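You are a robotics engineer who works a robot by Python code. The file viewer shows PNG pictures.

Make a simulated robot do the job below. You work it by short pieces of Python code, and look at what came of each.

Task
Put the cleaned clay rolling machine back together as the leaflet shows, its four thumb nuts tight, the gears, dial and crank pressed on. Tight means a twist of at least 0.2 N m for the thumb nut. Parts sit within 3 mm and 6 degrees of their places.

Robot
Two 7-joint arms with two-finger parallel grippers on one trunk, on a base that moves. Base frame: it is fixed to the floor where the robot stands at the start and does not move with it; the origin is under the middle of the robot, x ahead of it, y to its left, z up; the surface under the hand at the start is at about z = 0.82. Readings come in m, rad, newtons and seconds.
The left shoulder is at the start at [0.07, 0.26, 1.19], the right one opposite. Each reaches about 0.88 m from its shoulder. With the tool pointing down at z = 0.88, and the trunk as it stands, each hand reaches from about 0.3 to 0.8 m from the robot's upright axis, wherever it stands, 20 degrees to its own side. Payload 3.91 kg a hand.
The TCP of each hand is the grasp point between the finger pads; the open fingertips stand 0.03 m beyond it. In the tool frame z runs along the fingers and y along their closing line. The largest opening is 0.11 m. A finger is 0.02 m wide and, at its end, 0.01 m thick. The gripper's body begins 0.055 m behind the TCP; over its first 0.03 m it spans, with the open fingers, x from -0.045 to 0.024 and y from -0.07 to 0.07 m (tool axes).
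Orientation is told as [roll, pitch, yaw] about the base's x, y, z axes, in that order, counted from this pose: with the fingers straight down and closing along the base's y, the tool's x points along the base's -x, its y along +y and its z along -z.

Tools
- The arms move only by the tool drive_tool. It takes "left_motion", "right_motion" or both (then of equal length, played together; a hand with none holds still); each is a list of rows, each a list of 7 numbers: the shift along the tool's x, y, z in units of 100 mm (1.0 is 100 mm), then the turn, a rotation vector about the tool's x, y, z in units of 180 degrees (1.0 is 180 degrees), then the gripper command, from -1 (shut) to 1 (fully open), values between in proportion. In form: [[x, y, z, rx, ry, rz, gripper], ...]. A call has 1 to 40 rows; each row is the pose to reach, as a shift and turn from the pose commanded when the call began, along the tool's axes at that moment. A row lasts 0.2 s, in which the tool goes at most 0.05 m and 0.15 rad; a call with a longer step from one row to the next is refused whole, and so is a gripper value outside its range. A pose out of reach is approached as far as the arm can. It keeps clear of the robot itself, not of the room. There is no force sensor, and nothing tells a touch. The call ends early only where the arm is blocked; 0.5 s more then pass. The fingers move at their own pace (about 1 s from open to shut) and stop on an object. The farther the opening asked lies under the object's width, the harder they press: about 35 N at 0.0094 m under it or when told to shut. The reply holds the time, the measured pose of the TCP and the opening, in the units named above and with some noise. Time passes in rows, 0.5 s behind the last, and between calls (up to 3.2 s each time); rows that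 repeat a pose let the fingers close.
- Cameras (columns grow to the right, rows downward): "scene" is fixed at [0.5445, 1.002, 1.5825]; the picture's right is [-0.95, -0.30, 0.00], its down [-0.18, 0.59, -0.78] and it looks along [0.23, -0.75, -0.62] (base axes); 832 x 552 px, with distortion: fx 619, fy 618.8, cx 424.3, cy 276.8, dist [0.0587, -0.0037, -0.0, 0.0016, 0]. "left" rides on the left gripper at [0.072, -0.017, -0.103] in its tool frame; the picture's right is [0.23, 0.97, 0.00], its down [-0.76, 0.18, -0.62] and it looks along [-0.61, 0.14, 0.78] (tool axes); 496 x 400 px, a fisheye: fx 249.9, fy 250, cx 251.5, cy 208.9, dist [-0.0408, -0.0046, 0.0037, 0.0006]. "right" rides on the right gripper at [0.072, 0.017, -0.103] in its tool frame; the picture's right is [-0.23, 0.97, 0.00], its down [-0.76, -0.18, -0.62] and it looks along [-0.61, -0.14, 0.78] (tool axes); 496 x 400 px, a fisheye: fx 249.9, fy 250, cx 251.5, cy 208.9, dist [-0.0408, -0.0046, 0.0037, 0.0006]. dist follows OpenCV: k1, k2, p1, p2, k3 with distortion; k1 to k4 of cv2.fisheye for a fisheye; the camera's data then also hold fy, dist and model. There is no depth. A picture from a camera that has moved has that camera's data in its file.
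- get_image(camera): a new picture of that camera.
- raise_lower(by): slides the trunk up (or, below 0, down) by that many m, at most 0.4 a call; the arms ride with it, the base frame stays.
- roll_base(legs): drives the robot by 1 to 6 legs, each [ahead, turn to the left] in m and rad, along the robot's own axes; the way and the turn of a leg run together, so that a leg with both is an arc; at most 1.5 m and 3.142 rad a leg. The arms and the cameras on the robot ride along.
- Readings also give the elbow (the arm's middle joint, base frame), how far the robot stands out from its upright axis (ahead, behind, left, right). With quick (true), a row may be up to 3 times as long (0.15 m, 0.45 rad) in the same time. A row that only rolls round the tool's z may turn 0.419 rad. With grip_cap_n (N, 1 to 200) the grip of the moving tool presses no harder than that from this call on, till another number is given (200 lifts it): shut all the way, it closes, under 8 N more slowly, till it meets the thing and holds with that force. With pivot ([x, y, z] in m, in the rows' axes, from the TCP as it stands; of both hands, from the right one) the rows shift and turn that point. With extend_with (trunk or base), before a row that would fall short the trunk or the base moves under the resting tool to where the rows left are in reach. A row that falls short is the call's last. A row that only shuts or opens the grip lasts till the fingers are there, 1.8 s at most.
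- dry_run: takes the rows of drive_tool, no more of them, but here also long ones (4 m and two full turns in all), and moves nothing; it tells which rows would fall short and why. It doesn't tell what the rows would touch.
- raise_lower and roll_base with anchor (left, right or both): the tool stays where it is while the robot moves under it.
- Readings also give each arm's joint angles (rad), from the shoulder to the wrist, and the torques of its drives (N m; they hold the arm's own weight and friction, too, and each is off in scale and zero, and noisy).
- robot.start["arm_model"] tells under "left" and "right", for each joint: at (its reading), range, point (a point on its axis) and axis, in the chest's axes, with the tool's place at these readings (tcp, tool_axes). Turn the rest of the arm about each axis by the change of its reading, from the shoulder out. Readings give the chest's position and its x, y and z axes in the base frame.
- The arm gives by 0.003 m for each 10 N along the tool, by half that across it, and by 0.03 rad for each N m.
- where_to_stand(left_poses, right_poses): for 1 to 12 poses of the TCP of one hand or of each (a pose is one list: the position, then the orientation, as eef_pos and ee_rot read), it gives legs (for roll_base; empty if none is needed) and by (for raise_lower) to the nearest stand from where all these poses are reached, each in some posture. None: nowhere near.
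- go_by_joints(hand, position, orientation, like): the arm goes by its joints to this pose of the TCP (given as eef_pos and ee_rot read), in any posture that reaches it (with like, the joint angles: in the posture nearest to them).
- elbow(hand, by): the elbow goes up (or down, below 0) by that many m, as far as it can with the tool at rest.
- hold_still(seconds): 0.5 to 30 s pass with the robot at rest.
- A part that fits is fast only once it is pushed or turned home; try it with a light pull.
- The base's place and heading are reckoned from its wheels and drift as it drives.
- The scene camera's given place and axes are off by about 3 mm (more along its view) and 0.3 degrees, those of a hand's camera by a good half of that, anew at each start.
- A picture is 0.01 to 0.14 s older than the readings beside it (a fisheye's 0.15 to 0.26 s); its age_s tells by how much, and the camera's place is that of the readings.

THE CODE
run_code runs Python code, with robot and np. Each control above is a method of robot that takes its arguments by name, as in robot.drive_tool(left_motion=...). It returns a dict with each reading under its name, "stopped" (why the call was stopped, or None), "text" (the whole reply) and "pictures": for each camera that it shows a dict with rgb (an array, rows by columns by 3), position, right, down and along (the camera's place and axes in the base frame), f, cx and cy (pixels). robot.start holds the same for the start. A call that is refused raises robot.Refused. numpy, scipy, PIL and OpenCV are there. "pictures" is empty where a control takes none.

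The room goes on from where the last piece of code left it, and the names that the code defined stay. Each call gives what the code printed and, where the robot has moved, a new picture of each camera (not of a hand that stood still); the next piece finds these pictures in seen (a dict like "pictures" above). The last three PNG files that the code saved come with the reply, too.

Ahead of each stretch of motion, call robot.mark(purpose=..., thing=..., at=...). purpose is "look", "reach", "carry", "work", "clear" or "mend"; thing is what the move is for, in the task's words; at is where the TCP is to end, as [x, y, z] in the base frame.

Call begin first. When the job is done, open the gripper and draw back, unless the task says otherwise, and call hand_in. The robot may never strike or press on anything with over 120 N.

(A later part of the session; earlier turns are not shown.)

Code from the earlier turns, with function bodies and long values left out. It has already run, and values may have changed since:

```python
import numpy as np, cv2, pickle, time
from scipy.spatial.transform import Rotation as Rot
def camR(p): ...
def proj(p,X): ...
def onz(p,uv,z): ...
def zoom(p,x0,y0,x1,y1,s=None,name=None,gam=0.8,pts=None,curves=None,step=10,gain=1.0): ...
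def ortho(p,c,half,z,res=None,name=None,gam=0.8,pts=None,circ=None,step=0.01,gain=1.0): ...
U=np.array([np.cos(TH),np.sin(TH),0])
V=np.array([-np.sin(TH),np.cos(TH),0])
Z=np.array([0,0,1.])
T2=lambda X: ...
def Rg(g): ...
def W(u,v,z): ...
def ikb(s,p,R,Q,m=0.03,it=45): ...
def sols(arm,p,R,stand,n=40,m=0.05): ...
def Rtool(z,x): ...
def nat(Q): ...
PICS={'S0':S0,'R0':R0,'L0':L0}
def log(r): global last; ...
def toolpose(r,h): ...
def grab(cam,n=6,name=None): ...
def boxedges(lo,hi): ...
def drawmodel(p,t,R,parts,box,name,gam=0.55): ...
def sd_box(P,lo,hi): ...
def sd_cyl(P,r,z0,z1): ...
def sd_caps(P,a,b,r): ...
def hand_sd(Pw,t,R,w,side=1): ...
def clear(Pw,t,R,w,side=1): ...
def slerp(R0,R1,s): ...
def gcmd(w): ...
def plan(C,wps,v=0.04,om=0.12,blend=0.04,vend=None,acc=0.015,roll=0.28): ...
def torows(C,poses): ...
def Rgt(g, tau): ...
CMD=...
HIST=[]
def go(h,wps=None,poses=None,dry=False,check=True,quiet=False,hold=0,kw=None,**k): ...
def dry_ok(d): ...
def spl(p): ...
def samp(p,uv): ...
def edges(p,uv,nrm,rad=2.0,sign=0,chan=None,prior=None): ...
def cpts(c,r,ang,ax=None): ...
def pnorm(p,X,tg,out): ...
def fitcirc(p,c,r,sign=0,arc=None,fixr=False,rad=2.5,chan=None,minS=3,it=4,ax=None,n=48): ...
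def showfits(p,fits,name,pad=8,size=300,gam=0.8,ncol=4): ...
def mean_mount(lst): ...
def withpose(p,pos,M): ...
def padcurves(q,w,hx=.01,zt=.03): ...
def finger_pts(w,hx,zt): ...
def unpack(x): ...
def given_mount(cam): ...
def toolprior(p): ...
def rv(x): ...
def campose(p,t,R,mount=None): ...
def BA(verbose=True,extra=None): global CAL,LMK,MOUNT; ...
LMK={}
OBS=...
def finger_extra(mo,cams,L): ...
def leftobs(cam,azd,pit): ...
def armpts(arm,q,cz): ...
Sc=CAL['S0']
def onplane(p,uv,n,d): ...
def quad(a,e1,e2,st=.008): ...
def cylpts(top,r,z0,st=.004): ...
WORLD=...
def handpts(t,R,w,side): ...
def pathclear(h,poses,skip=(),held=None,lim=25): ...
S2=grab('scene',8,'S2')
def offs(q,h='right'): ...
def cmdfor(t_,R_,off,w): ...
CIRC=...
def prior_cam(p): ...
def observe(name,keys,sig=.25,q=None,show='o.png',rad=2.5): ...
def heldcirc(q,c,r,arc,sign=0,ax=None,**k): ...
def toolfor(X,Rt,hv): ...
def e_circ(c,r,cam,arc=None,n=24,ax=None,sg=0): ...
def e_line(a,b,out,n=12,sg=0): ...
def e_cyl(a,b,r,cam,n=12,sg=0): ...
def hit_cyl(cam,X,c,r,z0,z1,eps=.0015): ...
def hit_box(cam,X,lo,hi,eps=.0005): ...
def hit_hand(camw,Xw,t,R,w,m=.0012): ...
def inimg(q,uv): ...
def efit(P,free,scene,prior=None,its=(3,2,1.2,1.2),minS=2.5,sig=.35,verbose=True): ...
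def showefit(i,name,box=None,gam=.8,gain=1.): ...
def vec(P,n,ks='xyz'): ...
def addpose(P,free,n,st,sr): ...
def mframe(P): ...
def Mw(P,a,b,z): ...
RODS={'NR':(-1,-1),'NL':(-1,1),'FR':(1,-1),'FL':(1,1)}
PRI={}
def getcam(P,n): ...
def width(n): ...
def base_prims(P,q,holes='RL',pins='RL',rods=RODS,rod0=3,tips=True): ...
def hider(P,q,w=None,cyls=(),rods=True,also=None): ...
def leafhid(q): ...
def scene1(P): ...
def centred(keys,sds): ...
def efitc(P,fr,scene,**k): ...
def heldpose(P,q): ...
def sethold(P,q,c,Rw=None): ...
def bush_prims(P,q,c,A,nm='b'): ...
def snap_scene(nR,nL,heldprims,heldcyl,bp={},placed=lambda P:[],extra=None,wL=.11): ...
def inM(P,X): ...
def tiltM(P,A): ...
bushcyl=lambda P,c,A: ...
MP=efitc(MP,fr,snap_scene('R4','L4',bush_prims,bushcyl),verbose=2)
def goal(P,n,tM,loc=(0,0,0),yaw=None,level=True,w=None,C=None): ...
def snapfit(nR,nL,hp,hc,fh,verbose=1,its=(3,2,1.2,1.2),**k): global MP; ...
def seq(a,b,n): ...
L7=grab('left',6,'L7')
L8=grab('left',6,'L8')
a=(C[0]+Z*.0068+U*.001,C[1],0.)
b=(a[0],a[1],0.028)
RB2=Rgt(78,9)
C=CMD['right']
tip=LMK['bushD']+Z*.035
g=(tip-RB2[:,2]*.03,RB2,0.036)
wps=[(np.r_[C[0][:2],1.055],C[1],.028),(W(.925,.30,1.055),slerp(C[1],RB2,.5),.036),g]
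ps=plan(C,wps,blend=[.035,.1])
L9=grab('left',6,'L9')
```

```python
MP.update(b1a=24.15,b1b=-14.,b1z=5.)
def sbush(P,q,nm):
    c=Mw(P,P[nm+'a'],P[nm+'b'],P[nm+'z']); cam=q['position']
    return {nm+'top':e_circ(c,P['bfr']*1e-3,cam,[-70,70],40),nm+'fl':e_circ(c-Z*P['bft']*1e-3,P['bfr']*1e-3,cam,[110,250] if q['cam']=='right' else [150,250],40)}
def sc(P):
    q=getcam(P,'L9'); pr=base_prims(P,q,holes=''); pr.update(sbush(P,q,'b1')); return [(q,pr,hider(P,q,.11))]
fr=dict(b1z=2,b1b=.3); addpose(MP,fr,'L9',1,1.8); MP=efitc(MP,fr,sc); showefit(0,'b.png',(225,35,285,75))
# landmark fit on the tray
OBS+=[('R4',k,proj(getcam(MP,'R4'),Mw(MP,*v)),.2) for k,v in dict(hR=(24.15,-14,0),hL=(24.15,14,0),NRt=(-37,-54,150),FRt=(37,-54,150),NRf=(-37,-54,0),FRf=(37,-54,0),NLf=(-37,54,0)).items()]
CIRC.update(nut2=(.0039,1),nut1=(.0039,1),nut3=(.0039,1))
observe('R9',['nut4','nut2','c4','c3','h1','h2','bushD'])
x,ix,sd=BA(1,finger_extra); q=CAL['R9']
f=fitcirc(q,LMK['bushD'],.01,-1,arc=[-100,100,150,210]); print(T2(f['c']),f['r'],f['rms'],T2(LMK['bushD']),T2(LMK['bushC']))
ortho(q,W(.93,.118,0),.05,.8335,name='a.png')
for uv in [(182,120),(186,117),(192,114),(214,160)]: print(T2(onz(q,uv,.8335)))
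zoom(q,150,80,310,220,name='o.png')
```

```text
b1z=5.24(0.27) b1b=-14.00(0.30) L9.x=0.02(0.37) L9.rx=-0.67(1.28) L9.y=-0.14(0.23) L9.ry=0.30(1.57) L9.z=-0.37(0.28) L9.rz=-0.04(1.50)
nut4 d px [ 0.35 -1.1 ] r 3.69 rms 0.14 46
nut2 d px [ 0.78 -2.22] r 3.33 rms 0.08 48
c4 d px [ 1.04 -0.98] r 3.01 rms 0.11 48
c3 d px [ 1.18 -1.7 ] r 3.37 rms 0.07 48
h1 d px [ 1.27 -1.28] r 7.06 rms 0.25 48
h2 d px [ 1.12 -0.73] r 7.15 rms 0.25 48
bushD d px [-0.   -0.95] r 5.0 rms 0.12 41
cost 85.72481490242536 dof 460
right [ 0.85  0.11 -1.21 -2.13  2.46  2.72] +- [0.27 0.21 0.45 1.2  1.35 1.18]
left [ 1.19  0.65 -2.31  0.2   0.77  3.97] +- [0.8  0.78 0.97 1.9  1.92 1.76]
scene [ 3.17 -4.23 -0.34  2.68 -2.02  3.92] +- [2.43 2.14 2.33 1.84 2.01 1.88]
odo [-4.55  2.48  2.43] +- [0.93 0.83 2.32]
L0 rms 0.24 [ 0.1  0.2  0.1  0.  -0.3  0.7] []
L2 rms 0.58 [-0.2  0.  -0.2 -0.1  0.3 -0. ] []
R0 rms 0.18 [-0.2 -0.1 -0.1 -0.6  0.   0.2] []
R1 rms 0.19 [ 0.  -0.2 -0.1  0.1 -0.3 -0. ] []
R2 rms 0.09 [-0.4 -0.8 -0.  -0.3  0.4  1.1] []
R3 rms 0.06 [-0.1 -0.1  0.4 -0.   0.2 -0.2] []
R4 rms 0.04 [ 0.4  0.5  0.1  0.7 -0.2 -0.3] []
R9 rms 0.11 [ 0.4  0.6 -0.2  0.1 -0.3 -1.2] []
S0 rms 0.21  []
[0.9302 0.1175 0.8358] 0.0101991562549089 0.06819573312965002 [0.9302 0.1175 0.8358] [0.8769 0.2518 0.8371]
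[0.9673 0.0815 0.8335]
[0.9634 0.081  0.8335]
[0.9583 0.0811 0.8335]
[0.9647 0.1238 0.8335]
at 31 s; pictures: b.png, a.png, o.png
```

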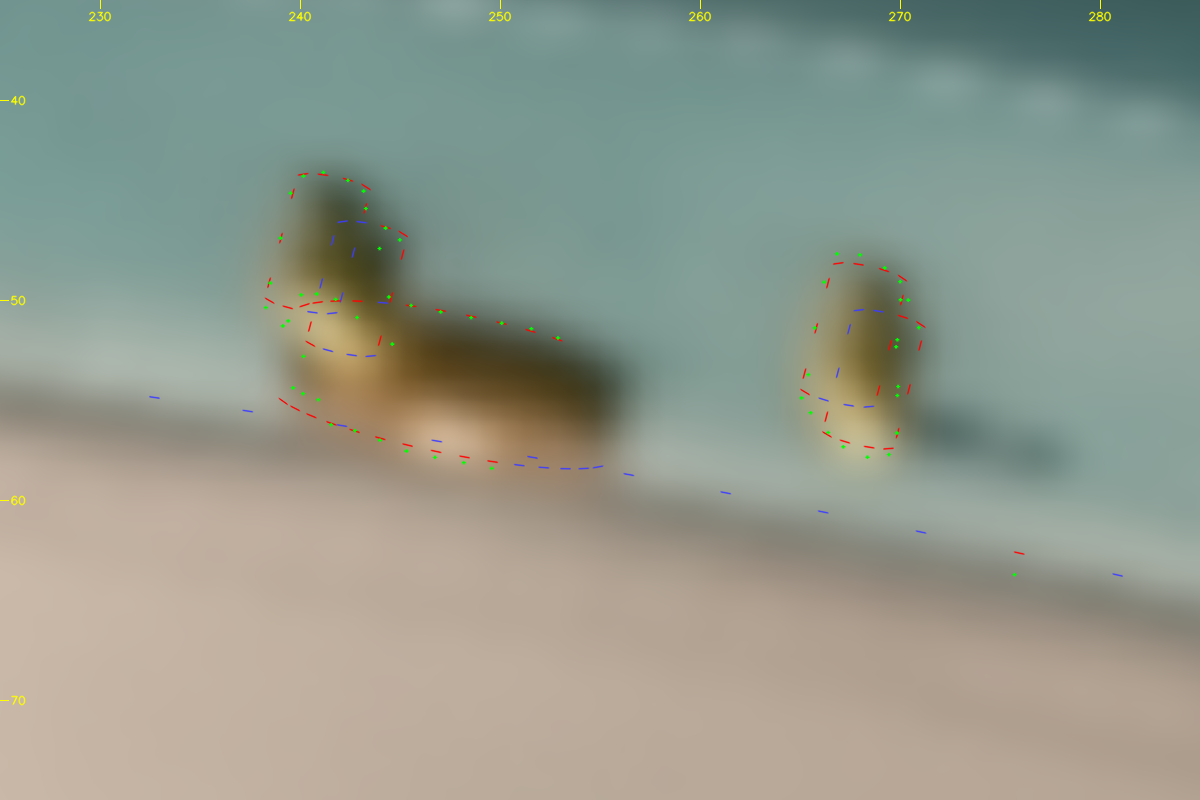

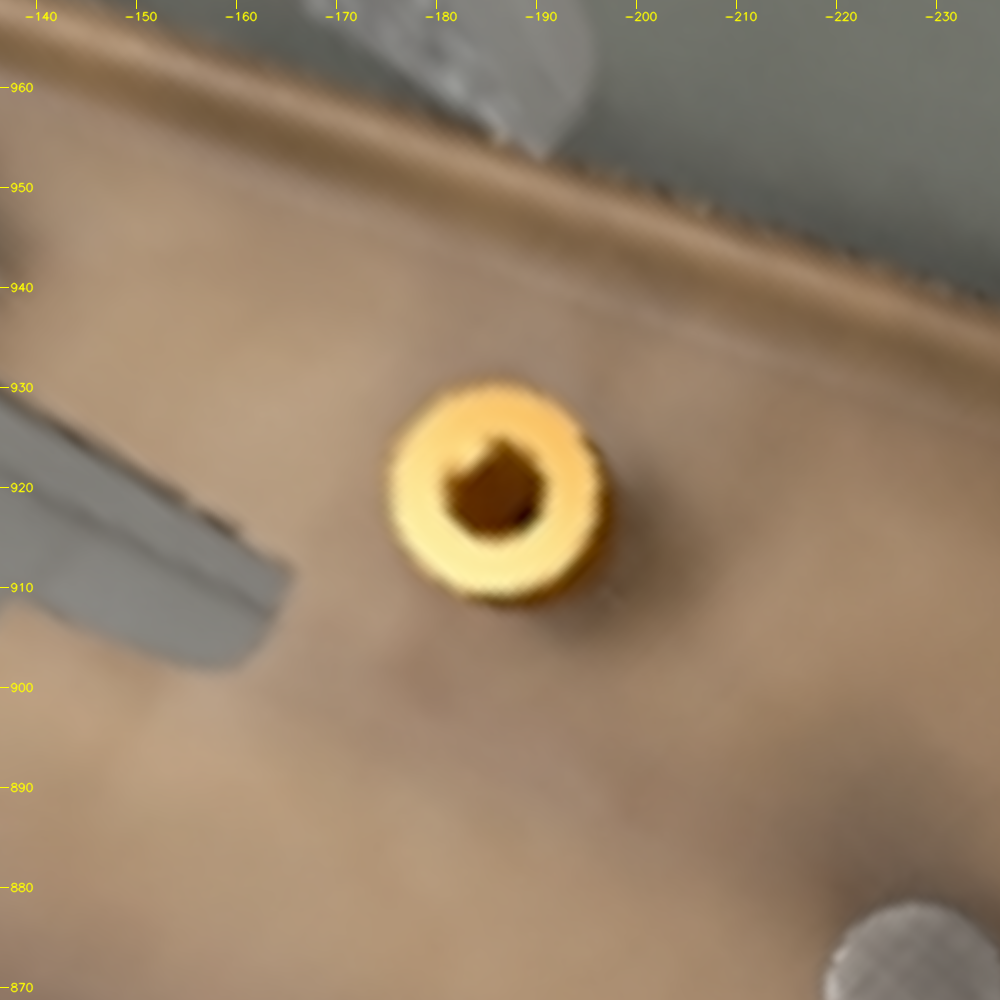

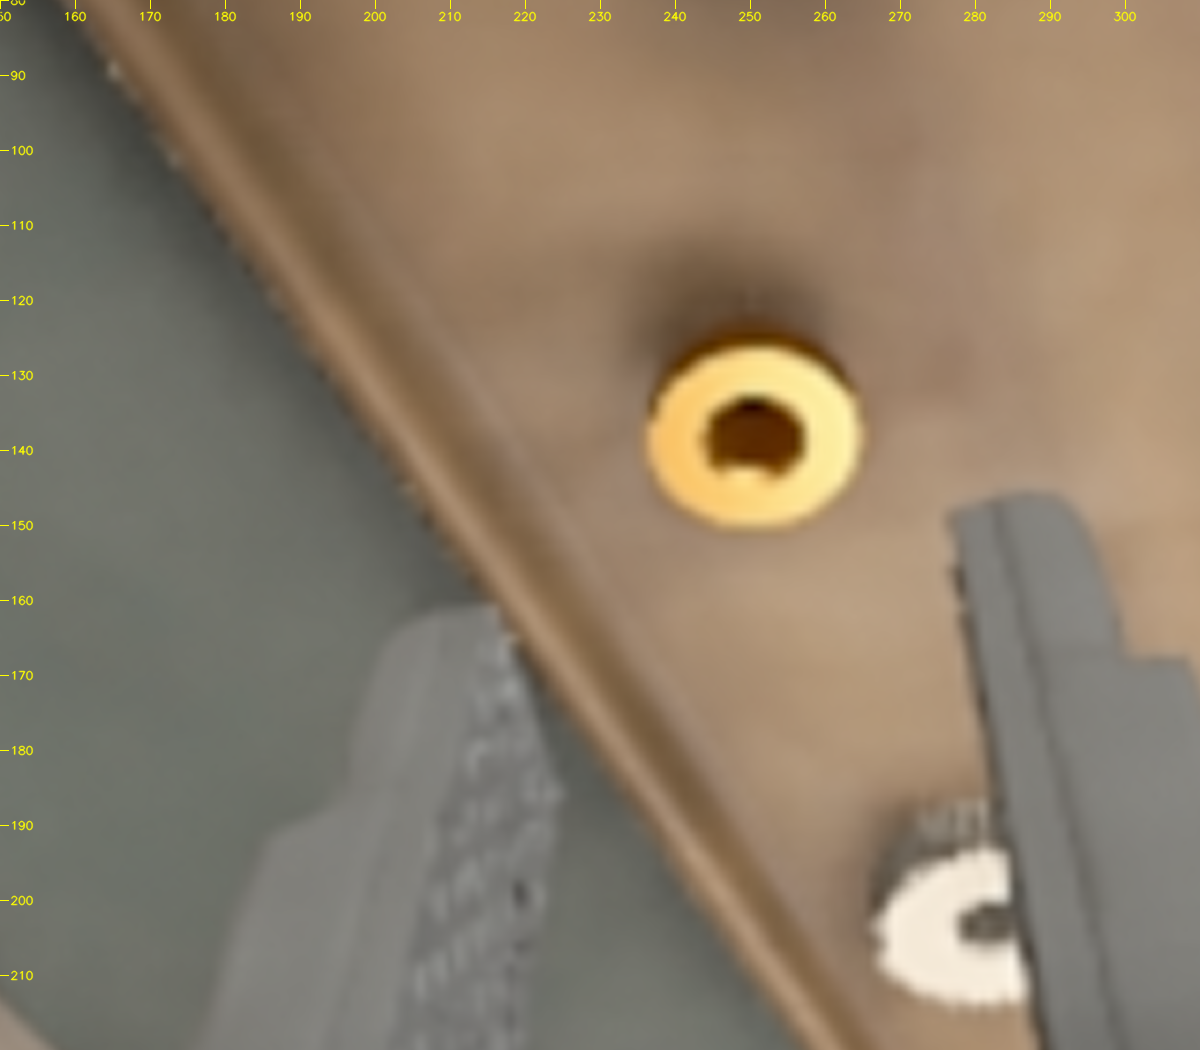

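```python
f=fitcirc(q,onz(q,f['uv'],.8368),.01,-1,arc=[-100,100,150,210]); print(T2(f['c']),f['r'])
off=offs(q); tip=f['c']-Z*0.0033; g=cmdfor(tip-RB2[:,2]*.03,RB2,off,0.028)
ps=plan(CMD['right'],[g],v=.02,acc=.008)
r=go('right',poses=ps+[(g[0],g[1],0.0)],kw=dict(grip_cap_n=14))
R10=grab('right',6,'R10'); q=getcam({**MP,**{'R10.'+k:0 for k in ('x','y','z','rx','ry','rz')}},'R10')
f2=heldcirc(q,f['c'],.01003,[-65,65,125,235],-1); t_,R_=q['T']; hb=R_.T@(f2['c']-t_); print(hb)
zoom(q,200,130,300,210,name='a.png',curves=[f2['curve']])
```

```text
[0.93   0.1169 0.8368] 0.010136117563561902
t 33.6 rows 6 stopped None TCP uvz [0.9288 0.1131 0.8616] err mm uvz [ 1.1 -0.2 -1.6] rot mrad [-0.3  1.8  4.4] w 0.0185 q [1.592, 0.932, -2.328, 0.538, -1.061, 0.773, 0.442] tq [18.32, -1.25, 2.41, -3.84, 0.0, 0.2, -0.12] chest 1.1879
[0.0117 0.0024 0.0039]
at 34 s; pictures: scene, right, a.png
```

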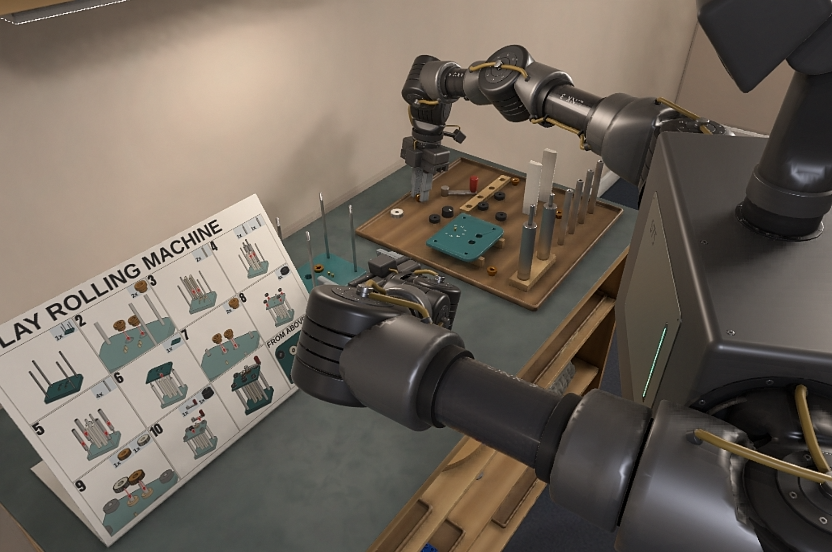

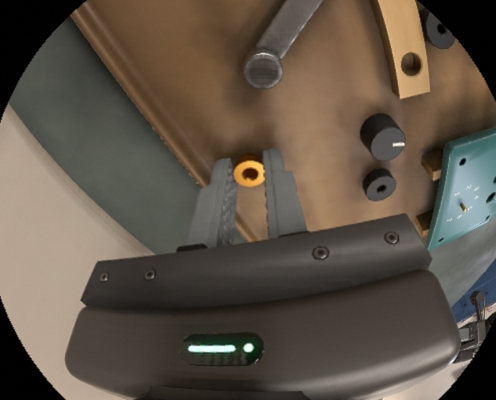

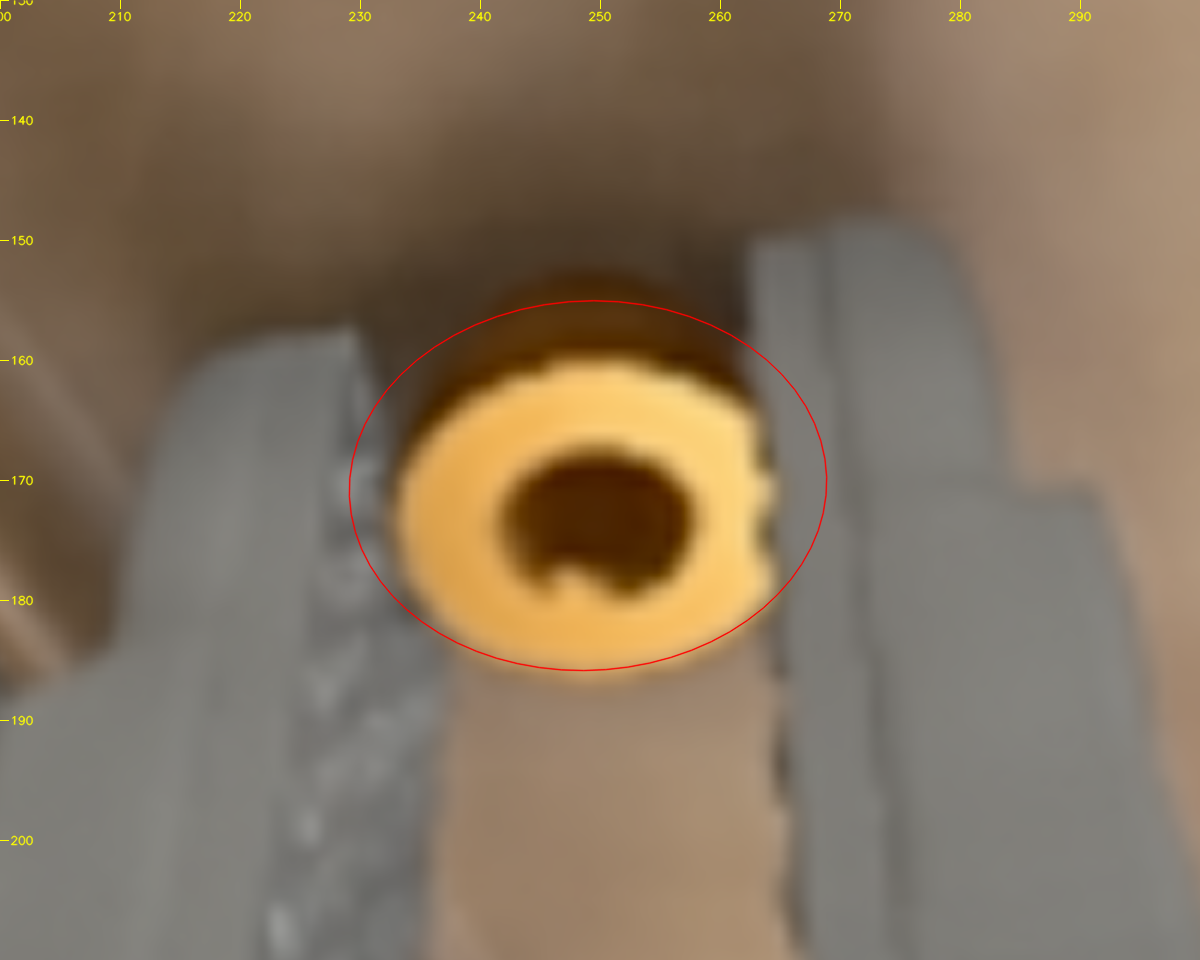

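```python
f2=heldcirc(q,onz(q,(249.2,173),.8368),.0101,[-65,65,125,235],-1,rad=1.5); hb=R_.T@(f2['c']-t_); print(hb,T2(f2['c']),T2(t_),T2(CMD['right'][0]))
zoom(q,200,130,300,210,name='a.png',curves=[f2['curve']])
sethold(MP,q,f2['c']); addpose(MP,{},'R10',1,1)
offM=offs(getcam(MP,'R10')); print(offM[0])
C=CMD['right']
g=cmdfor(toolfor(Mw(MP,24.15,14,12.5+14),RB2,hb),RB2,(U*.0006,np.eye(3)),0.)
wps=[(W(.925,.28,1.06),C[1],0.),(np.r_[g[0][:2],1.06],g[1],0.),g]
ps=plan(C,[(C[0]+Z*.05,C[1],0.)]+wps,blend=[.025,.1,.04]); hc=(hb+[0,0,.003],hb+[0,0,.005],.011)
print(len(ps),pathclear('right',ps,held=hc,skip=('table',)))
for dv in (-1,0,1):
    g2=cmdfor(toolfor(Mw(MP,24.15,14+dv,7),RB2,hb),RB2,(U*0,np.eye(3)),0.); print({k:min(clear(WORLD[k],g2[0],RB2,.028).items(),key=lambda t:t[1]) for k in RODS})
```

```text
[-0.002  -0.0006  0.0248] [0.9309 0.1186 0.8374] [0.9292 0.1129 0.8616] [0.9277 0.1133 0.8632]
[ 0.0013 -0.0008 -0.0016]
19 {'NL': (17.3, 'body', 16), 'FL': (9.4, 'bump', 18), 'FR': (9.0, 'collar', 18), 'NR': (14.6, 'cam', 18)}
{'NR': ('cam', 15.7), 'NL': ('body', 18.5), 'FR': ('collar', 5.3), 'FL': ('bump', 10.2)}
{'NR': ('cam', 14.9), 'NL': ('body', 17.5), 'FR': ('collar', 6.2), 'FL': ('bump', 9.3)}
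{'NR': ('cam', 14.2), 'NL': ('body', 16.6), 'FR': ('collar', 7.1), 'FL': ('bump', 8.3)}
at 34 s; pictures: a.png
```

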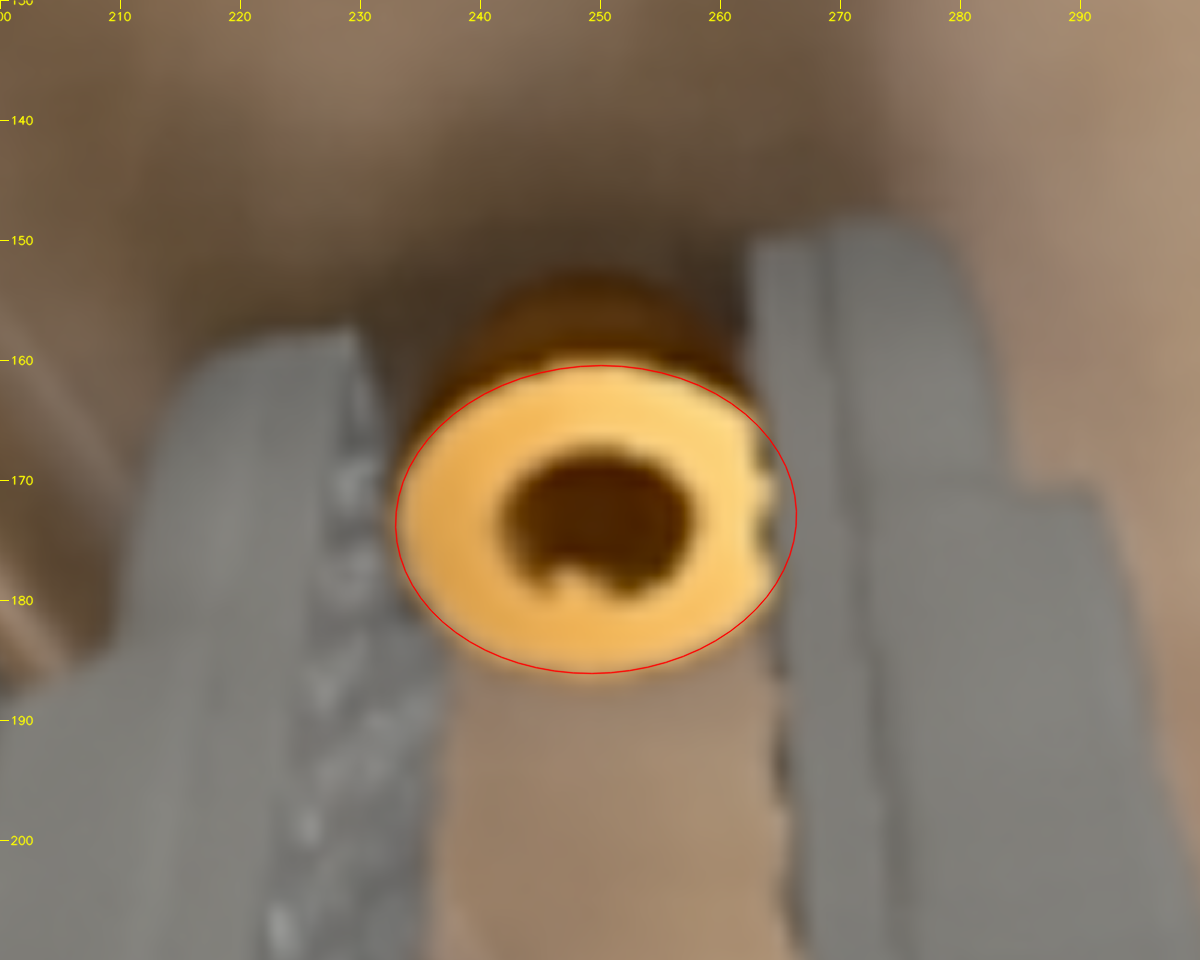

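```python
RB2b=Rgt(77,8.7)
g=cmdfor(toolfor(Mw(MP,24.15,14,12.5+9),RB2b,hb),RB2b,(U*.0008-V*.0005,np.eye(3)),0.)
wps=[(W(.925,.28,1.06),C[1],0.),(np.r_[g[0][:2],1.06],g[1],0.),g]
ps=plan(C,[(C[0]+Z*.05,C[1],0.)]+wps,blend=[.025,.1,.04],acc=.012)
print(len(ps),pathclear('right',ps,held=hc,skip=('table',)))
robot.mark(purpose='carry',thing='second bush to the left seat of the base plate',at=[float(x) for x in g[0]-Z*.014])
r=go('right',poses=ps,hold=2)
R11=grab('right',6,'R11'); L11=grab('left',6,'L11')
placed1=lambda P:[('b1topb1fl',Mw(P,24.15,-14,0),.011,P['mz']*1e-3,P['mz']*1e-3+.006)]
c,A=snapfit('R11','L11',bush_prims,bushcyl,dict(h_x=1,h_y=.5,h_z=1),bp=dict(holes='L'),placed=placed1,extra=lambda P,q:sbush(P,q,'b1'),verbose=2)
showefit(0,'a.png',(150,30,420,260)); showefit(1,'b.png',(220,20,320,100))
def tipgap(P,n,w=.02):
    t_,R_=getcam(P,n)['T']; return min(inM(P,t_+R_@[x,y,.031])[2] for x in (-.01,.01) for y in (-w/2-.005,w/2+.005))
print('tip height',tipgap(MP,'R11'))
```

```text
20 {'NL': (15.6, 'body', 16), 'FL': (8.6, 'bump', 19), 'FR': (9.7, 'collar', 19), 'NR': (12.1, 'cam', 19)}
t 38.0 rows 22 stopped None TCP uvz [0.9191 0.4847 0.8824] err mm uvz [-1.9  0.8 -0.9] rot mrad [ 2.1 -0.5  1.5] w 0.0185 q [1.677, 0.552, -2.073, 1.037, -1.072, 0.356, 1.23] tq [25.78, -1.01, 5.71, -1.41, 0.03, 0.17, -0.05] chest 1.1884
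h_x=-2.03(0.26) h_y=-0.51(0.30) h_z=24.89(0.35) R11.x=0.58(0.04) R11.rx=0.39(0.76) R11.y=-0.63(0.05) R11.ry=-0.98(0.75) R11.z=-0.10(0.12) R11.rz=-1.31(1.19) L11.x=0.43(0.38) L11.rx=-0.69(1.31) L11.y=0.01(0.25) L11.ry=0.58(1.54) L11.z=-0.45(0.29) L11.rz=-0.14(1.50)
   rodNR:25/-0.03/0.15 footNR:3/0.17/0.17 rodNL:8/-0.09/0.25 tipNL:10/-0.22/0.22 footNL:3/0.07/0.07 rodFR:26/-0.13/0.14 footFR:3/-0.29/0.29 rodFL:6/0.05/0.19 footFL:3/-0.02/0.12 pinfR1:4/0.04/0.22 pinsR1:6/0.51/0.51 pintR1:4/0.53/0.53 pinfR2:4/-0.05/0.08 pinsR2:6/0.50/0.50 pintR2:4/0.30/0.30 holeL:12/0.29/0.43 pinfL1:4/0.11/0.11 pinsL1:5/0.08/0.18 pintL1:4/0.08/0.13 pinfL2:4/0.21/0.21 pinsL2:6/0.15/0.36 pintL2:4/0.23/0.23 eN:11/-0.37/0.37 eF:9/-0.23/0.23 eR:11/-0.17/0.17 eL:6/0.70/0.70 btop:9/-0.12/0.14 bfl:4/-0.49/0.49 b1top:15/-0.65/0.65 b1fl:14/0.36/0.37
   rodNR:25/-0.23/0.23 tipNR:3/-0.45/0.45 footNR:3/-0.06/0.07 rodNL:28/-0.01/0.20 tipNL:3/-0.50/0.50 footNL:3/-0.01/0.04 rodFR:21/-0.06/0.11 tipFR:3/1.07/1.07 footFR:3/0.00/0.01 pinfR1:2/-0.00/0.09 pinsR1:2/-0.38/0.48 pintR1:1/-0.63/0.63 pinfR2:4/-0.21/0.22 pinsR2:6/-0.16/0.23 pintR2:2/-0.63/0.63 pinfL1:1/-0.18/0.18 pinsL1:4/0.28/0.82 pintL1:4/-0.23/0.25 pinfL2:4/0.23/0.57 pinsL2:6/-0.23/0.23 pintL2:2/-0.80/0.80 eN:14/-0.13/0.15 eR:10/0.14/0.14 bside:2/0.19/0.19 bbot:6/-0.08/0.10 b1top:10/-0.30/0.55 b1fl:10/-0.16/0.23
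held at [22.71 14.92 20.88] tilt [-0.1  5.5]
tip height 12.983449492073419
at 38 s; pictures: scene, right, a.png, b.png
```

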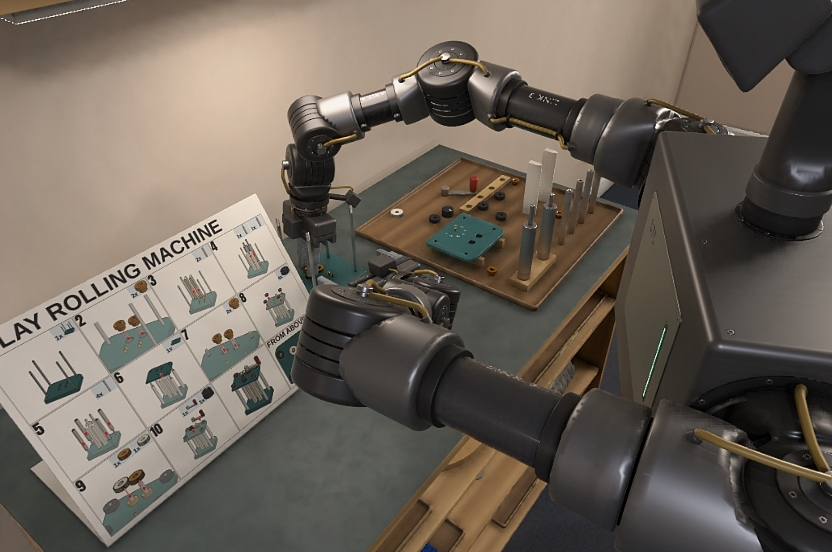

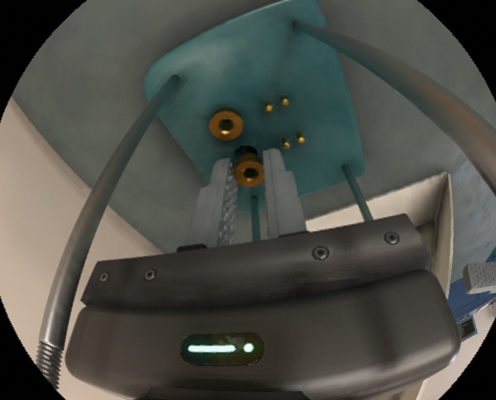

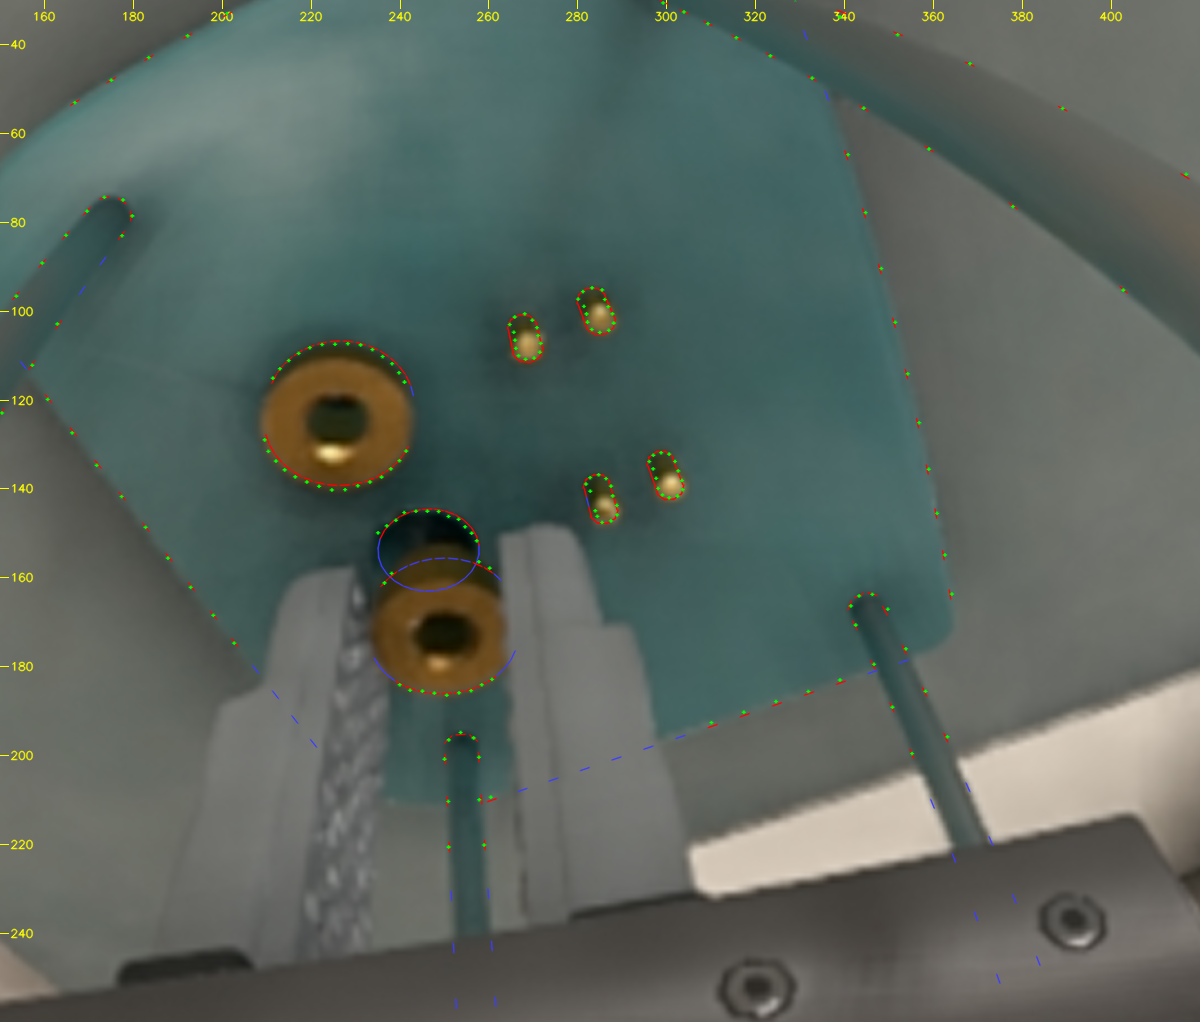

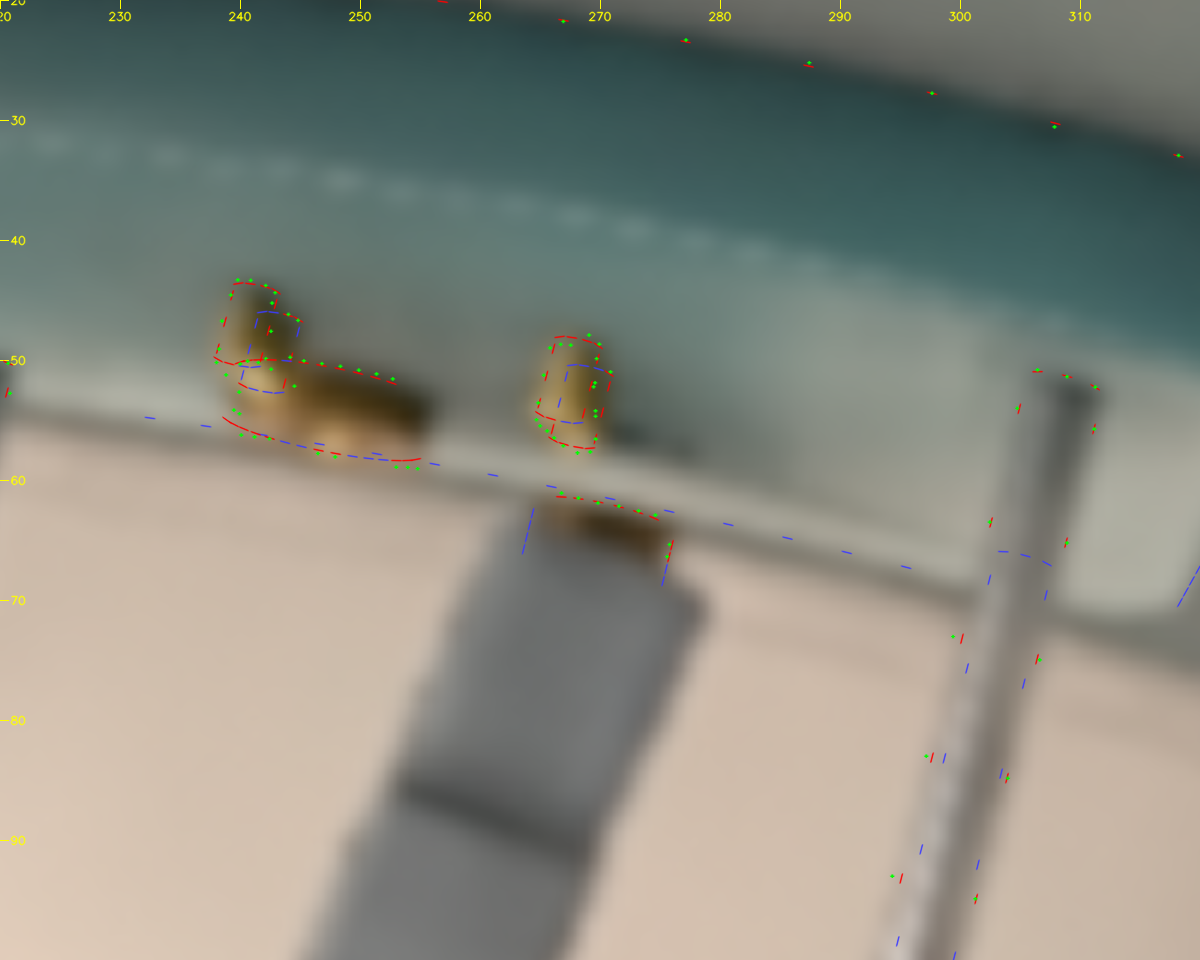

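```python
g1=goal(MP,'R11',(24.15,14,14.5),level=False)
r=go('right',poses=seq(CMD['right'],g1,2),hold=2)
R12=grab('right',6,'R12')
c,A=snapfit('R12',None,bush_prims,bushcyl,dict(h_x=.1,h_y=.1,h_z=.1),bp=dict(holes='L'),placed=placed1,extra=lambda P,q:sbush(P,q,'b1'))
```

```text
t 38.9 rows 4 stopped None TCP uvz [0.923  0.4819 0.8774] err mm uvz [ 0.6 -1.1  0.5] rot mrad [ 2.1 -0.5  1.5] w 0.0185 q [1.667, 0.548, -2.077, 1.019, -1.063, 0.36, 1.222] tq [25.22, -1.49, 5.61, -1.93, 0.09, 0.13, -0.03] chest 1.1884
h_x=-2.02(0.09) h_y=-0.51(0.10) h_z=24.89(0.10) R12.x=-0.79(0.05) R12.rx=0.49(0.79) R12.y=0.19(0.05) R12.ry=-0.88(0.86) R12.z=0.20(0.15) R12.rz=-1.25(1.10)
held at [24.48 13.06 15.3 ] tilt [-0.5  5.4]
at 39 s; pictures: scene, right
```

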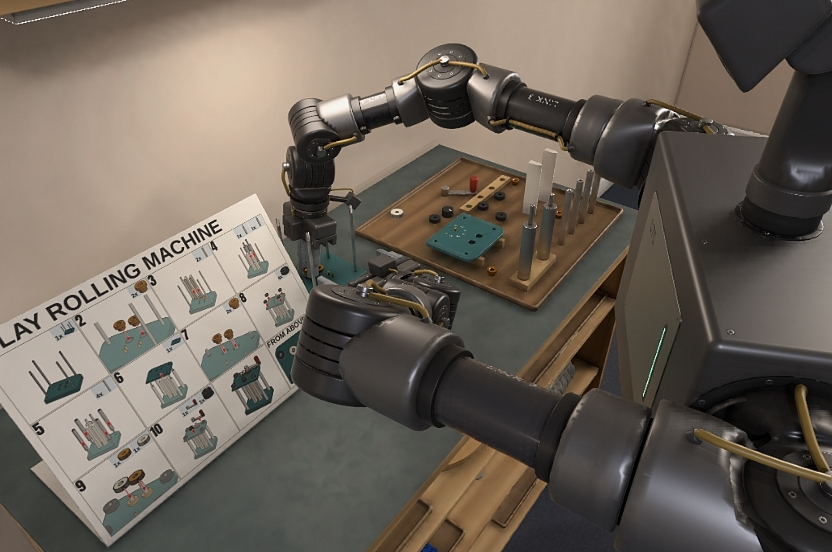

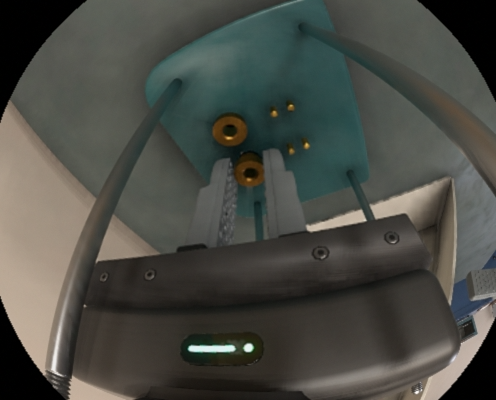

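```python
def errs(names):
    for n in names:
        p=PICS[n]; h=[x for x in HIST if x[1]<=p['logi'] and x[0]==p['cam']][-1]; t_,R_=getcam(MP,n)['T']
        print(n,np.round(T2(t_-h[2][0])*1e3,2),np.round(T2(Rot.from_matrix(R_@h[2][1].T).as_rotvec())*1e3,1),'reading',np.round(T2(h[3]-h[2][0])*1e3,1),'prior',np.round(T2(PRI[n][0]-h[2][0])*1e3,1))
errs(['R4','R5','R6','R7','R11','R12'])
g1=goal(MP,'R12',(24.3,13.85,14.),level=False); g2=goal(MP,'R12',(24.3,13.85,8.8),level=False)
r=go('right',poses=[g1]+seq(g1,g2,2),hold=2)
R13=grab('right',6,'R13')
c,A=snapfit('R13',None,bush_prims,bushcyl,dict(h_x=.5,h_y=.2,h_z=.5),bp=dict(holes='L'),placed=placed1,extra=lambda P,q:sbush(P,q,'b1')); errs(['R13'])
```

```text
R4 [ 0.19 -0.26 -1.31] [-0.1 -1.7  0.1] reading [-0.2 -0.7 -1.1] prior [ 0.  -0.6 -1.5]
R5 [ 1.21 -0.38  0.37] [-0.4 -2.4  0.2] reading [ 1.8 -1.5 -0. ] prior [ 2.2 -1.7 -0. ]
R6 [ 1.28 -0.51  2.94] [ 0.4 -5.3  0.4] reading [ 2.9 -0.5  0.7] prior [ 2.9 -0.3  0.7]
R7 [ 0.77 -0.58  3.48] [ 1.2 -5.9 -0.2] reading [ 1.8 -0.1  3.9] prior [ 1.8 -0.2  3.4]
R11 [-0.59  0.28 -0.55] [ 3.3 -0.9 -0. ] reading [-1.9  0.8 -0.9] prior [-1.3  0.7 -0.4]
R12 [-0.28 -0.66  0.25] [ 3.4 -1.3  0.5] reading [ 0.6 -1.1  0.5] prior [ 0.5 -0.6  0.1]
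t 40.0 rows 5 stopped None TCP uvz [0.9227 0.4828 0.8702] err mm uvz [ 0.5 -0.9 -0.2] rot mrad [ 2.1 -0.5  1.5] w 0.0185 q [1.655, 0.545, -2.075, 1.012, -1.056, 0.356, 1.22] tq [25.68, -1.33, 5.56, -2.13, -0.04, 0.17, -0.05] chest 1.1884
h_x=-1.87(0.28) h_y=-0.52(0.18) h_z=24.83(0.42) R13.x=-0.58(0.05) R13.rx=0.63(0.85) R13.y=0.19(0.05) R13.ry=-1.69(0.93) R13.z=0.39(0.17) R13.rz=-1.69(1.13)
held at [24.62 13.71  8.69] tilt [-0.7  5.8]
R13 [ 0.05 -0.63  0.11] [ 3.  -1.4  0.1] reading [ 0.5 -0.9 -0.2] prior [ 0.7 -0.6 -0.3]
at 40 s; pictures: scene, right
```

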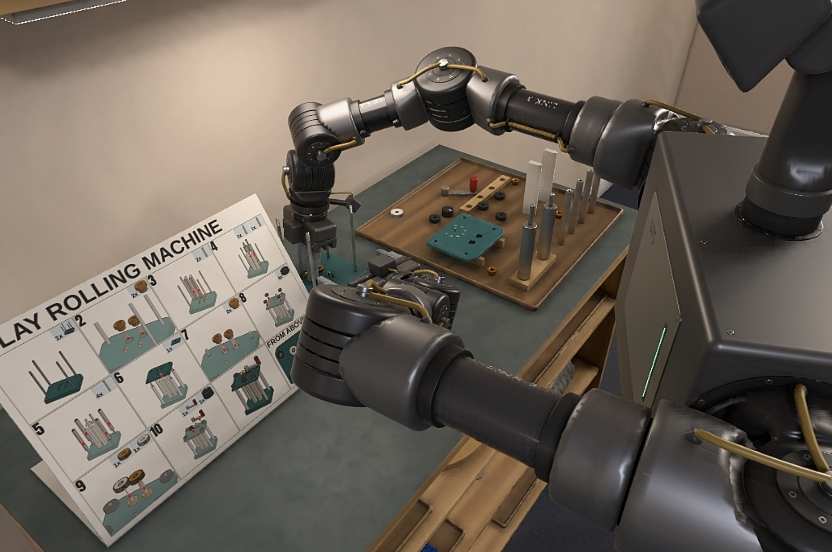

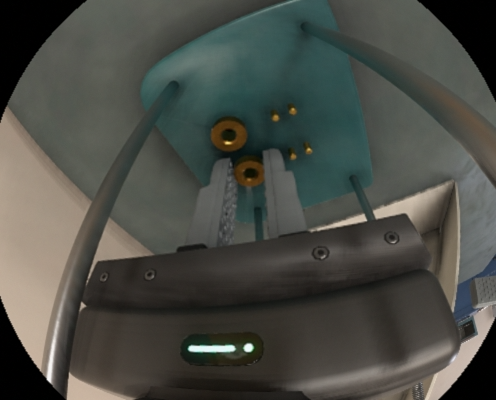

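```python
q=CAL['R0']; a=ortho(q,W(.698,-.012,0),(.04,.07),.9495,res=.00012,name='a.png')
zoom(CAL['S0'],515,140,570,225,name='b.png'); zoom(withpose(S2,Sc['position'],camR(Sc)),515,140,570,225,name='b.png')
zoom(q,255,118,345,195,name='c.png')
for uv in [(270.3,182.5),(280.7,183),(283,168),(278.5,161),(272.3,169),(322.7,188),(332.3,188.6),(336.5,174),(333.5,167),(325.5,175)]: print(uv,T2(onz(q,uv,.9495)))
```

```text
(270.3, 182.5) [ 0.7116 -0.0588  0.9495]
(280.7, 183) [ 0.7109 -0.0457  0.9495]
(283, 168) [ 0.6892 -0.0465  0.9495]
(278.5, 161) [ 0.6803 -0.0534  0.9495]
(272.3, 169) [ 0.6921 -0.0592  0.9495]
(322.7, 188) [0.7119 0.0109 0.9495]
(332.3, 188.6) [0.7111 0.0246 0.9495]
(336.5, 174) [0.6885 0.0238 0.9495]
(333.5, 167) [0.6792 0.0169 0.9495]
(325.5, 175) [0.692  0.0094 0.9495]
at 40 s; pictures: a.png, b.png, c.png
```

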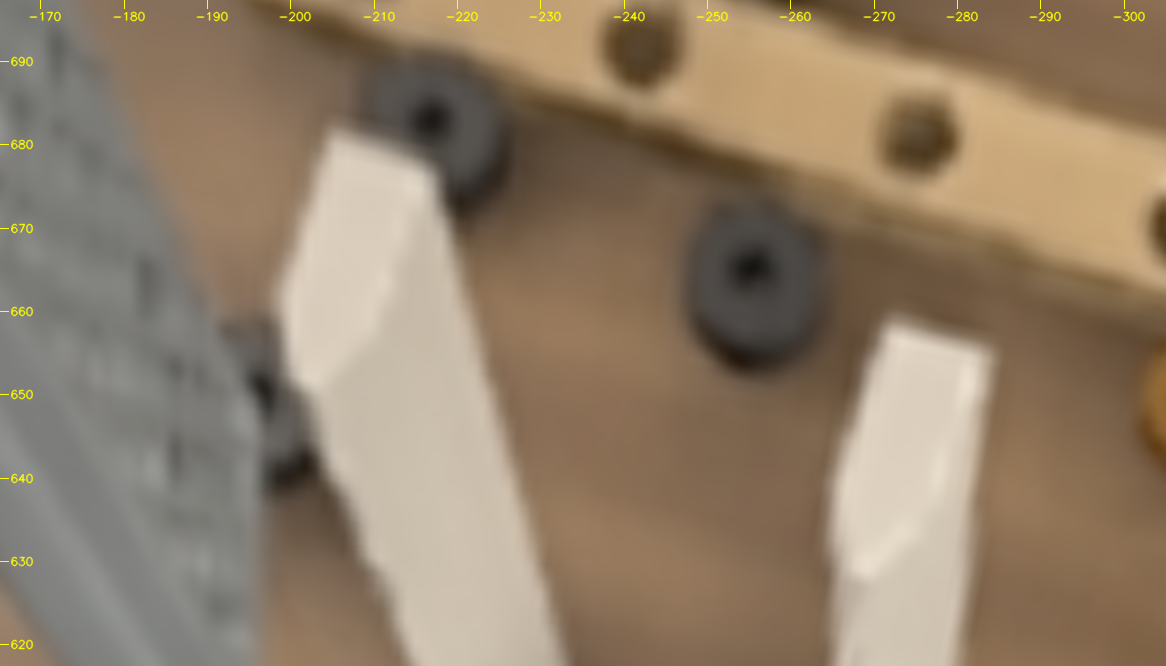

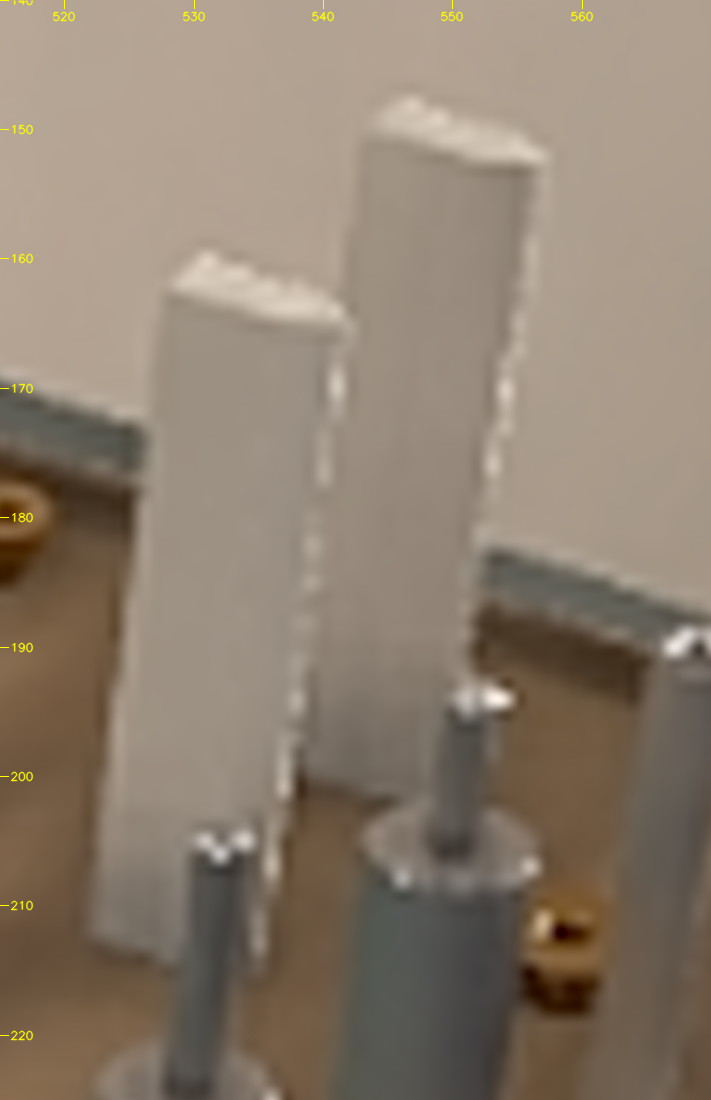

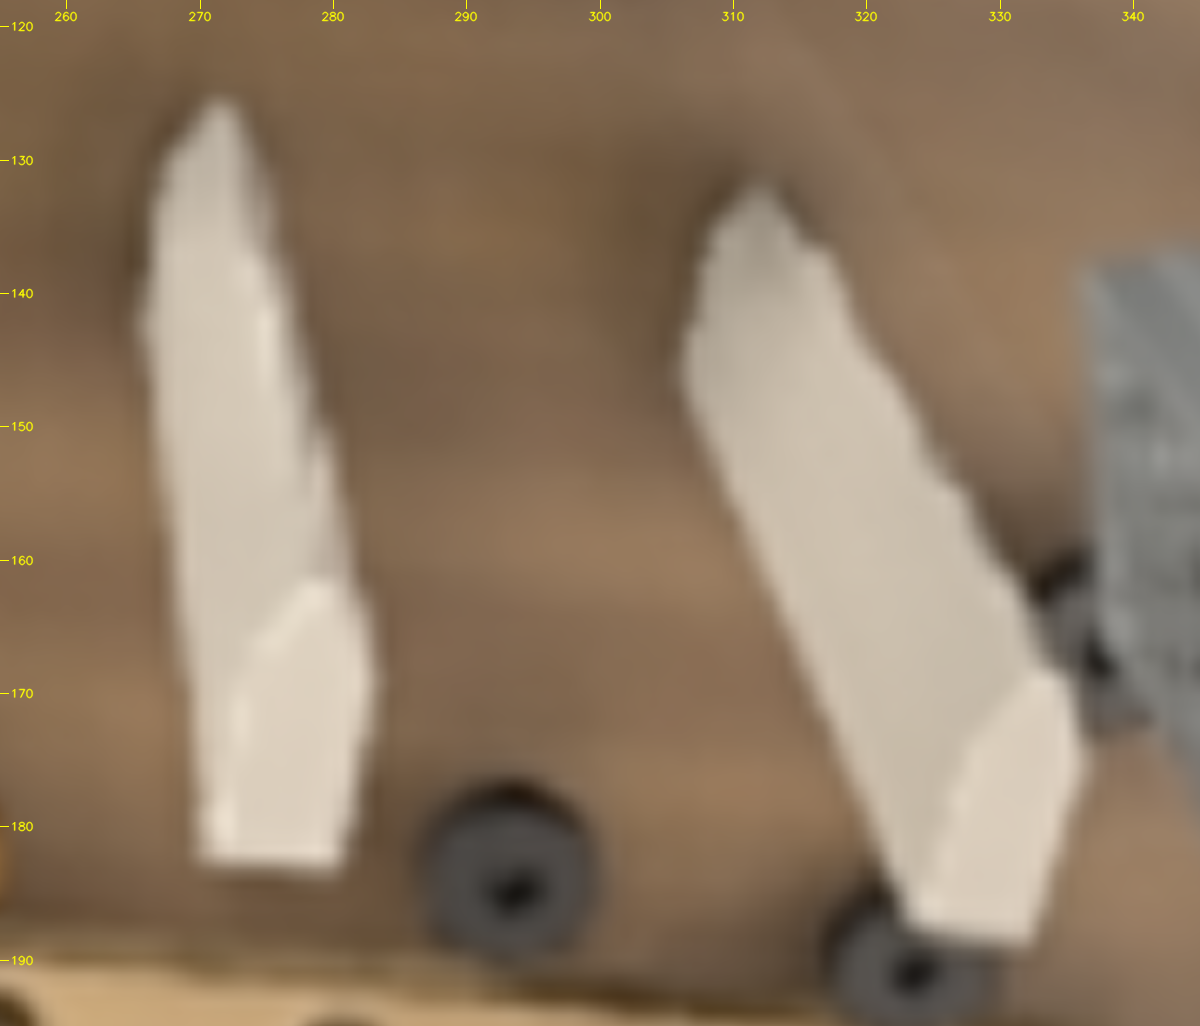

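```python
WORLD['scr1']=np.concatenate([quad(W(.681,.0115,z),U*.03,V*.012,.004) for z in np.arange(.83,.951,.01)]); WORLD['scr2']=WORLD['scr1']-V*.07
C=CMD['right']; Cs=(C[0],C[1],0.028); R180=Rg(180)
g=(W(.701,.0175,.9495+.031+.014),R180,0.034)
wps=[(np.r_[C[0][:2],1.05],C[1],.028),(W(.84,.25,1.06),Rgt(135,3),.034),(g[0]+Z*.04,R180,.034),g]
ps=[Cs]+plan(Cs,wps,blend=[.03,.15,.03],om=.16); print(len(ps),pathclear('right',ps,skip=('table',))); go('right',poses=ps,dry=True)
```

```text
22 {'NR': (13.0, 'cam', 2), 'NL': (16.2, 'body', 3), 'FL': (8.4, 'bump', 1), 'FR': (7.5, 'collar', 0), 'scr1': (18.2, 'finger', 21)}
22 rows: right hand would fall short: row 15, 16, 17, 18, 19, 20, 21, 22 (row 15: joint 3, 5 at its end (1 is at the shoulder); short by 0.031 m and 0.087 rad; another posture of the arm reaches the last pose; with extend_with the robot looks for a place from which the rows are in reach)
at 40 s; pictures: scene
```

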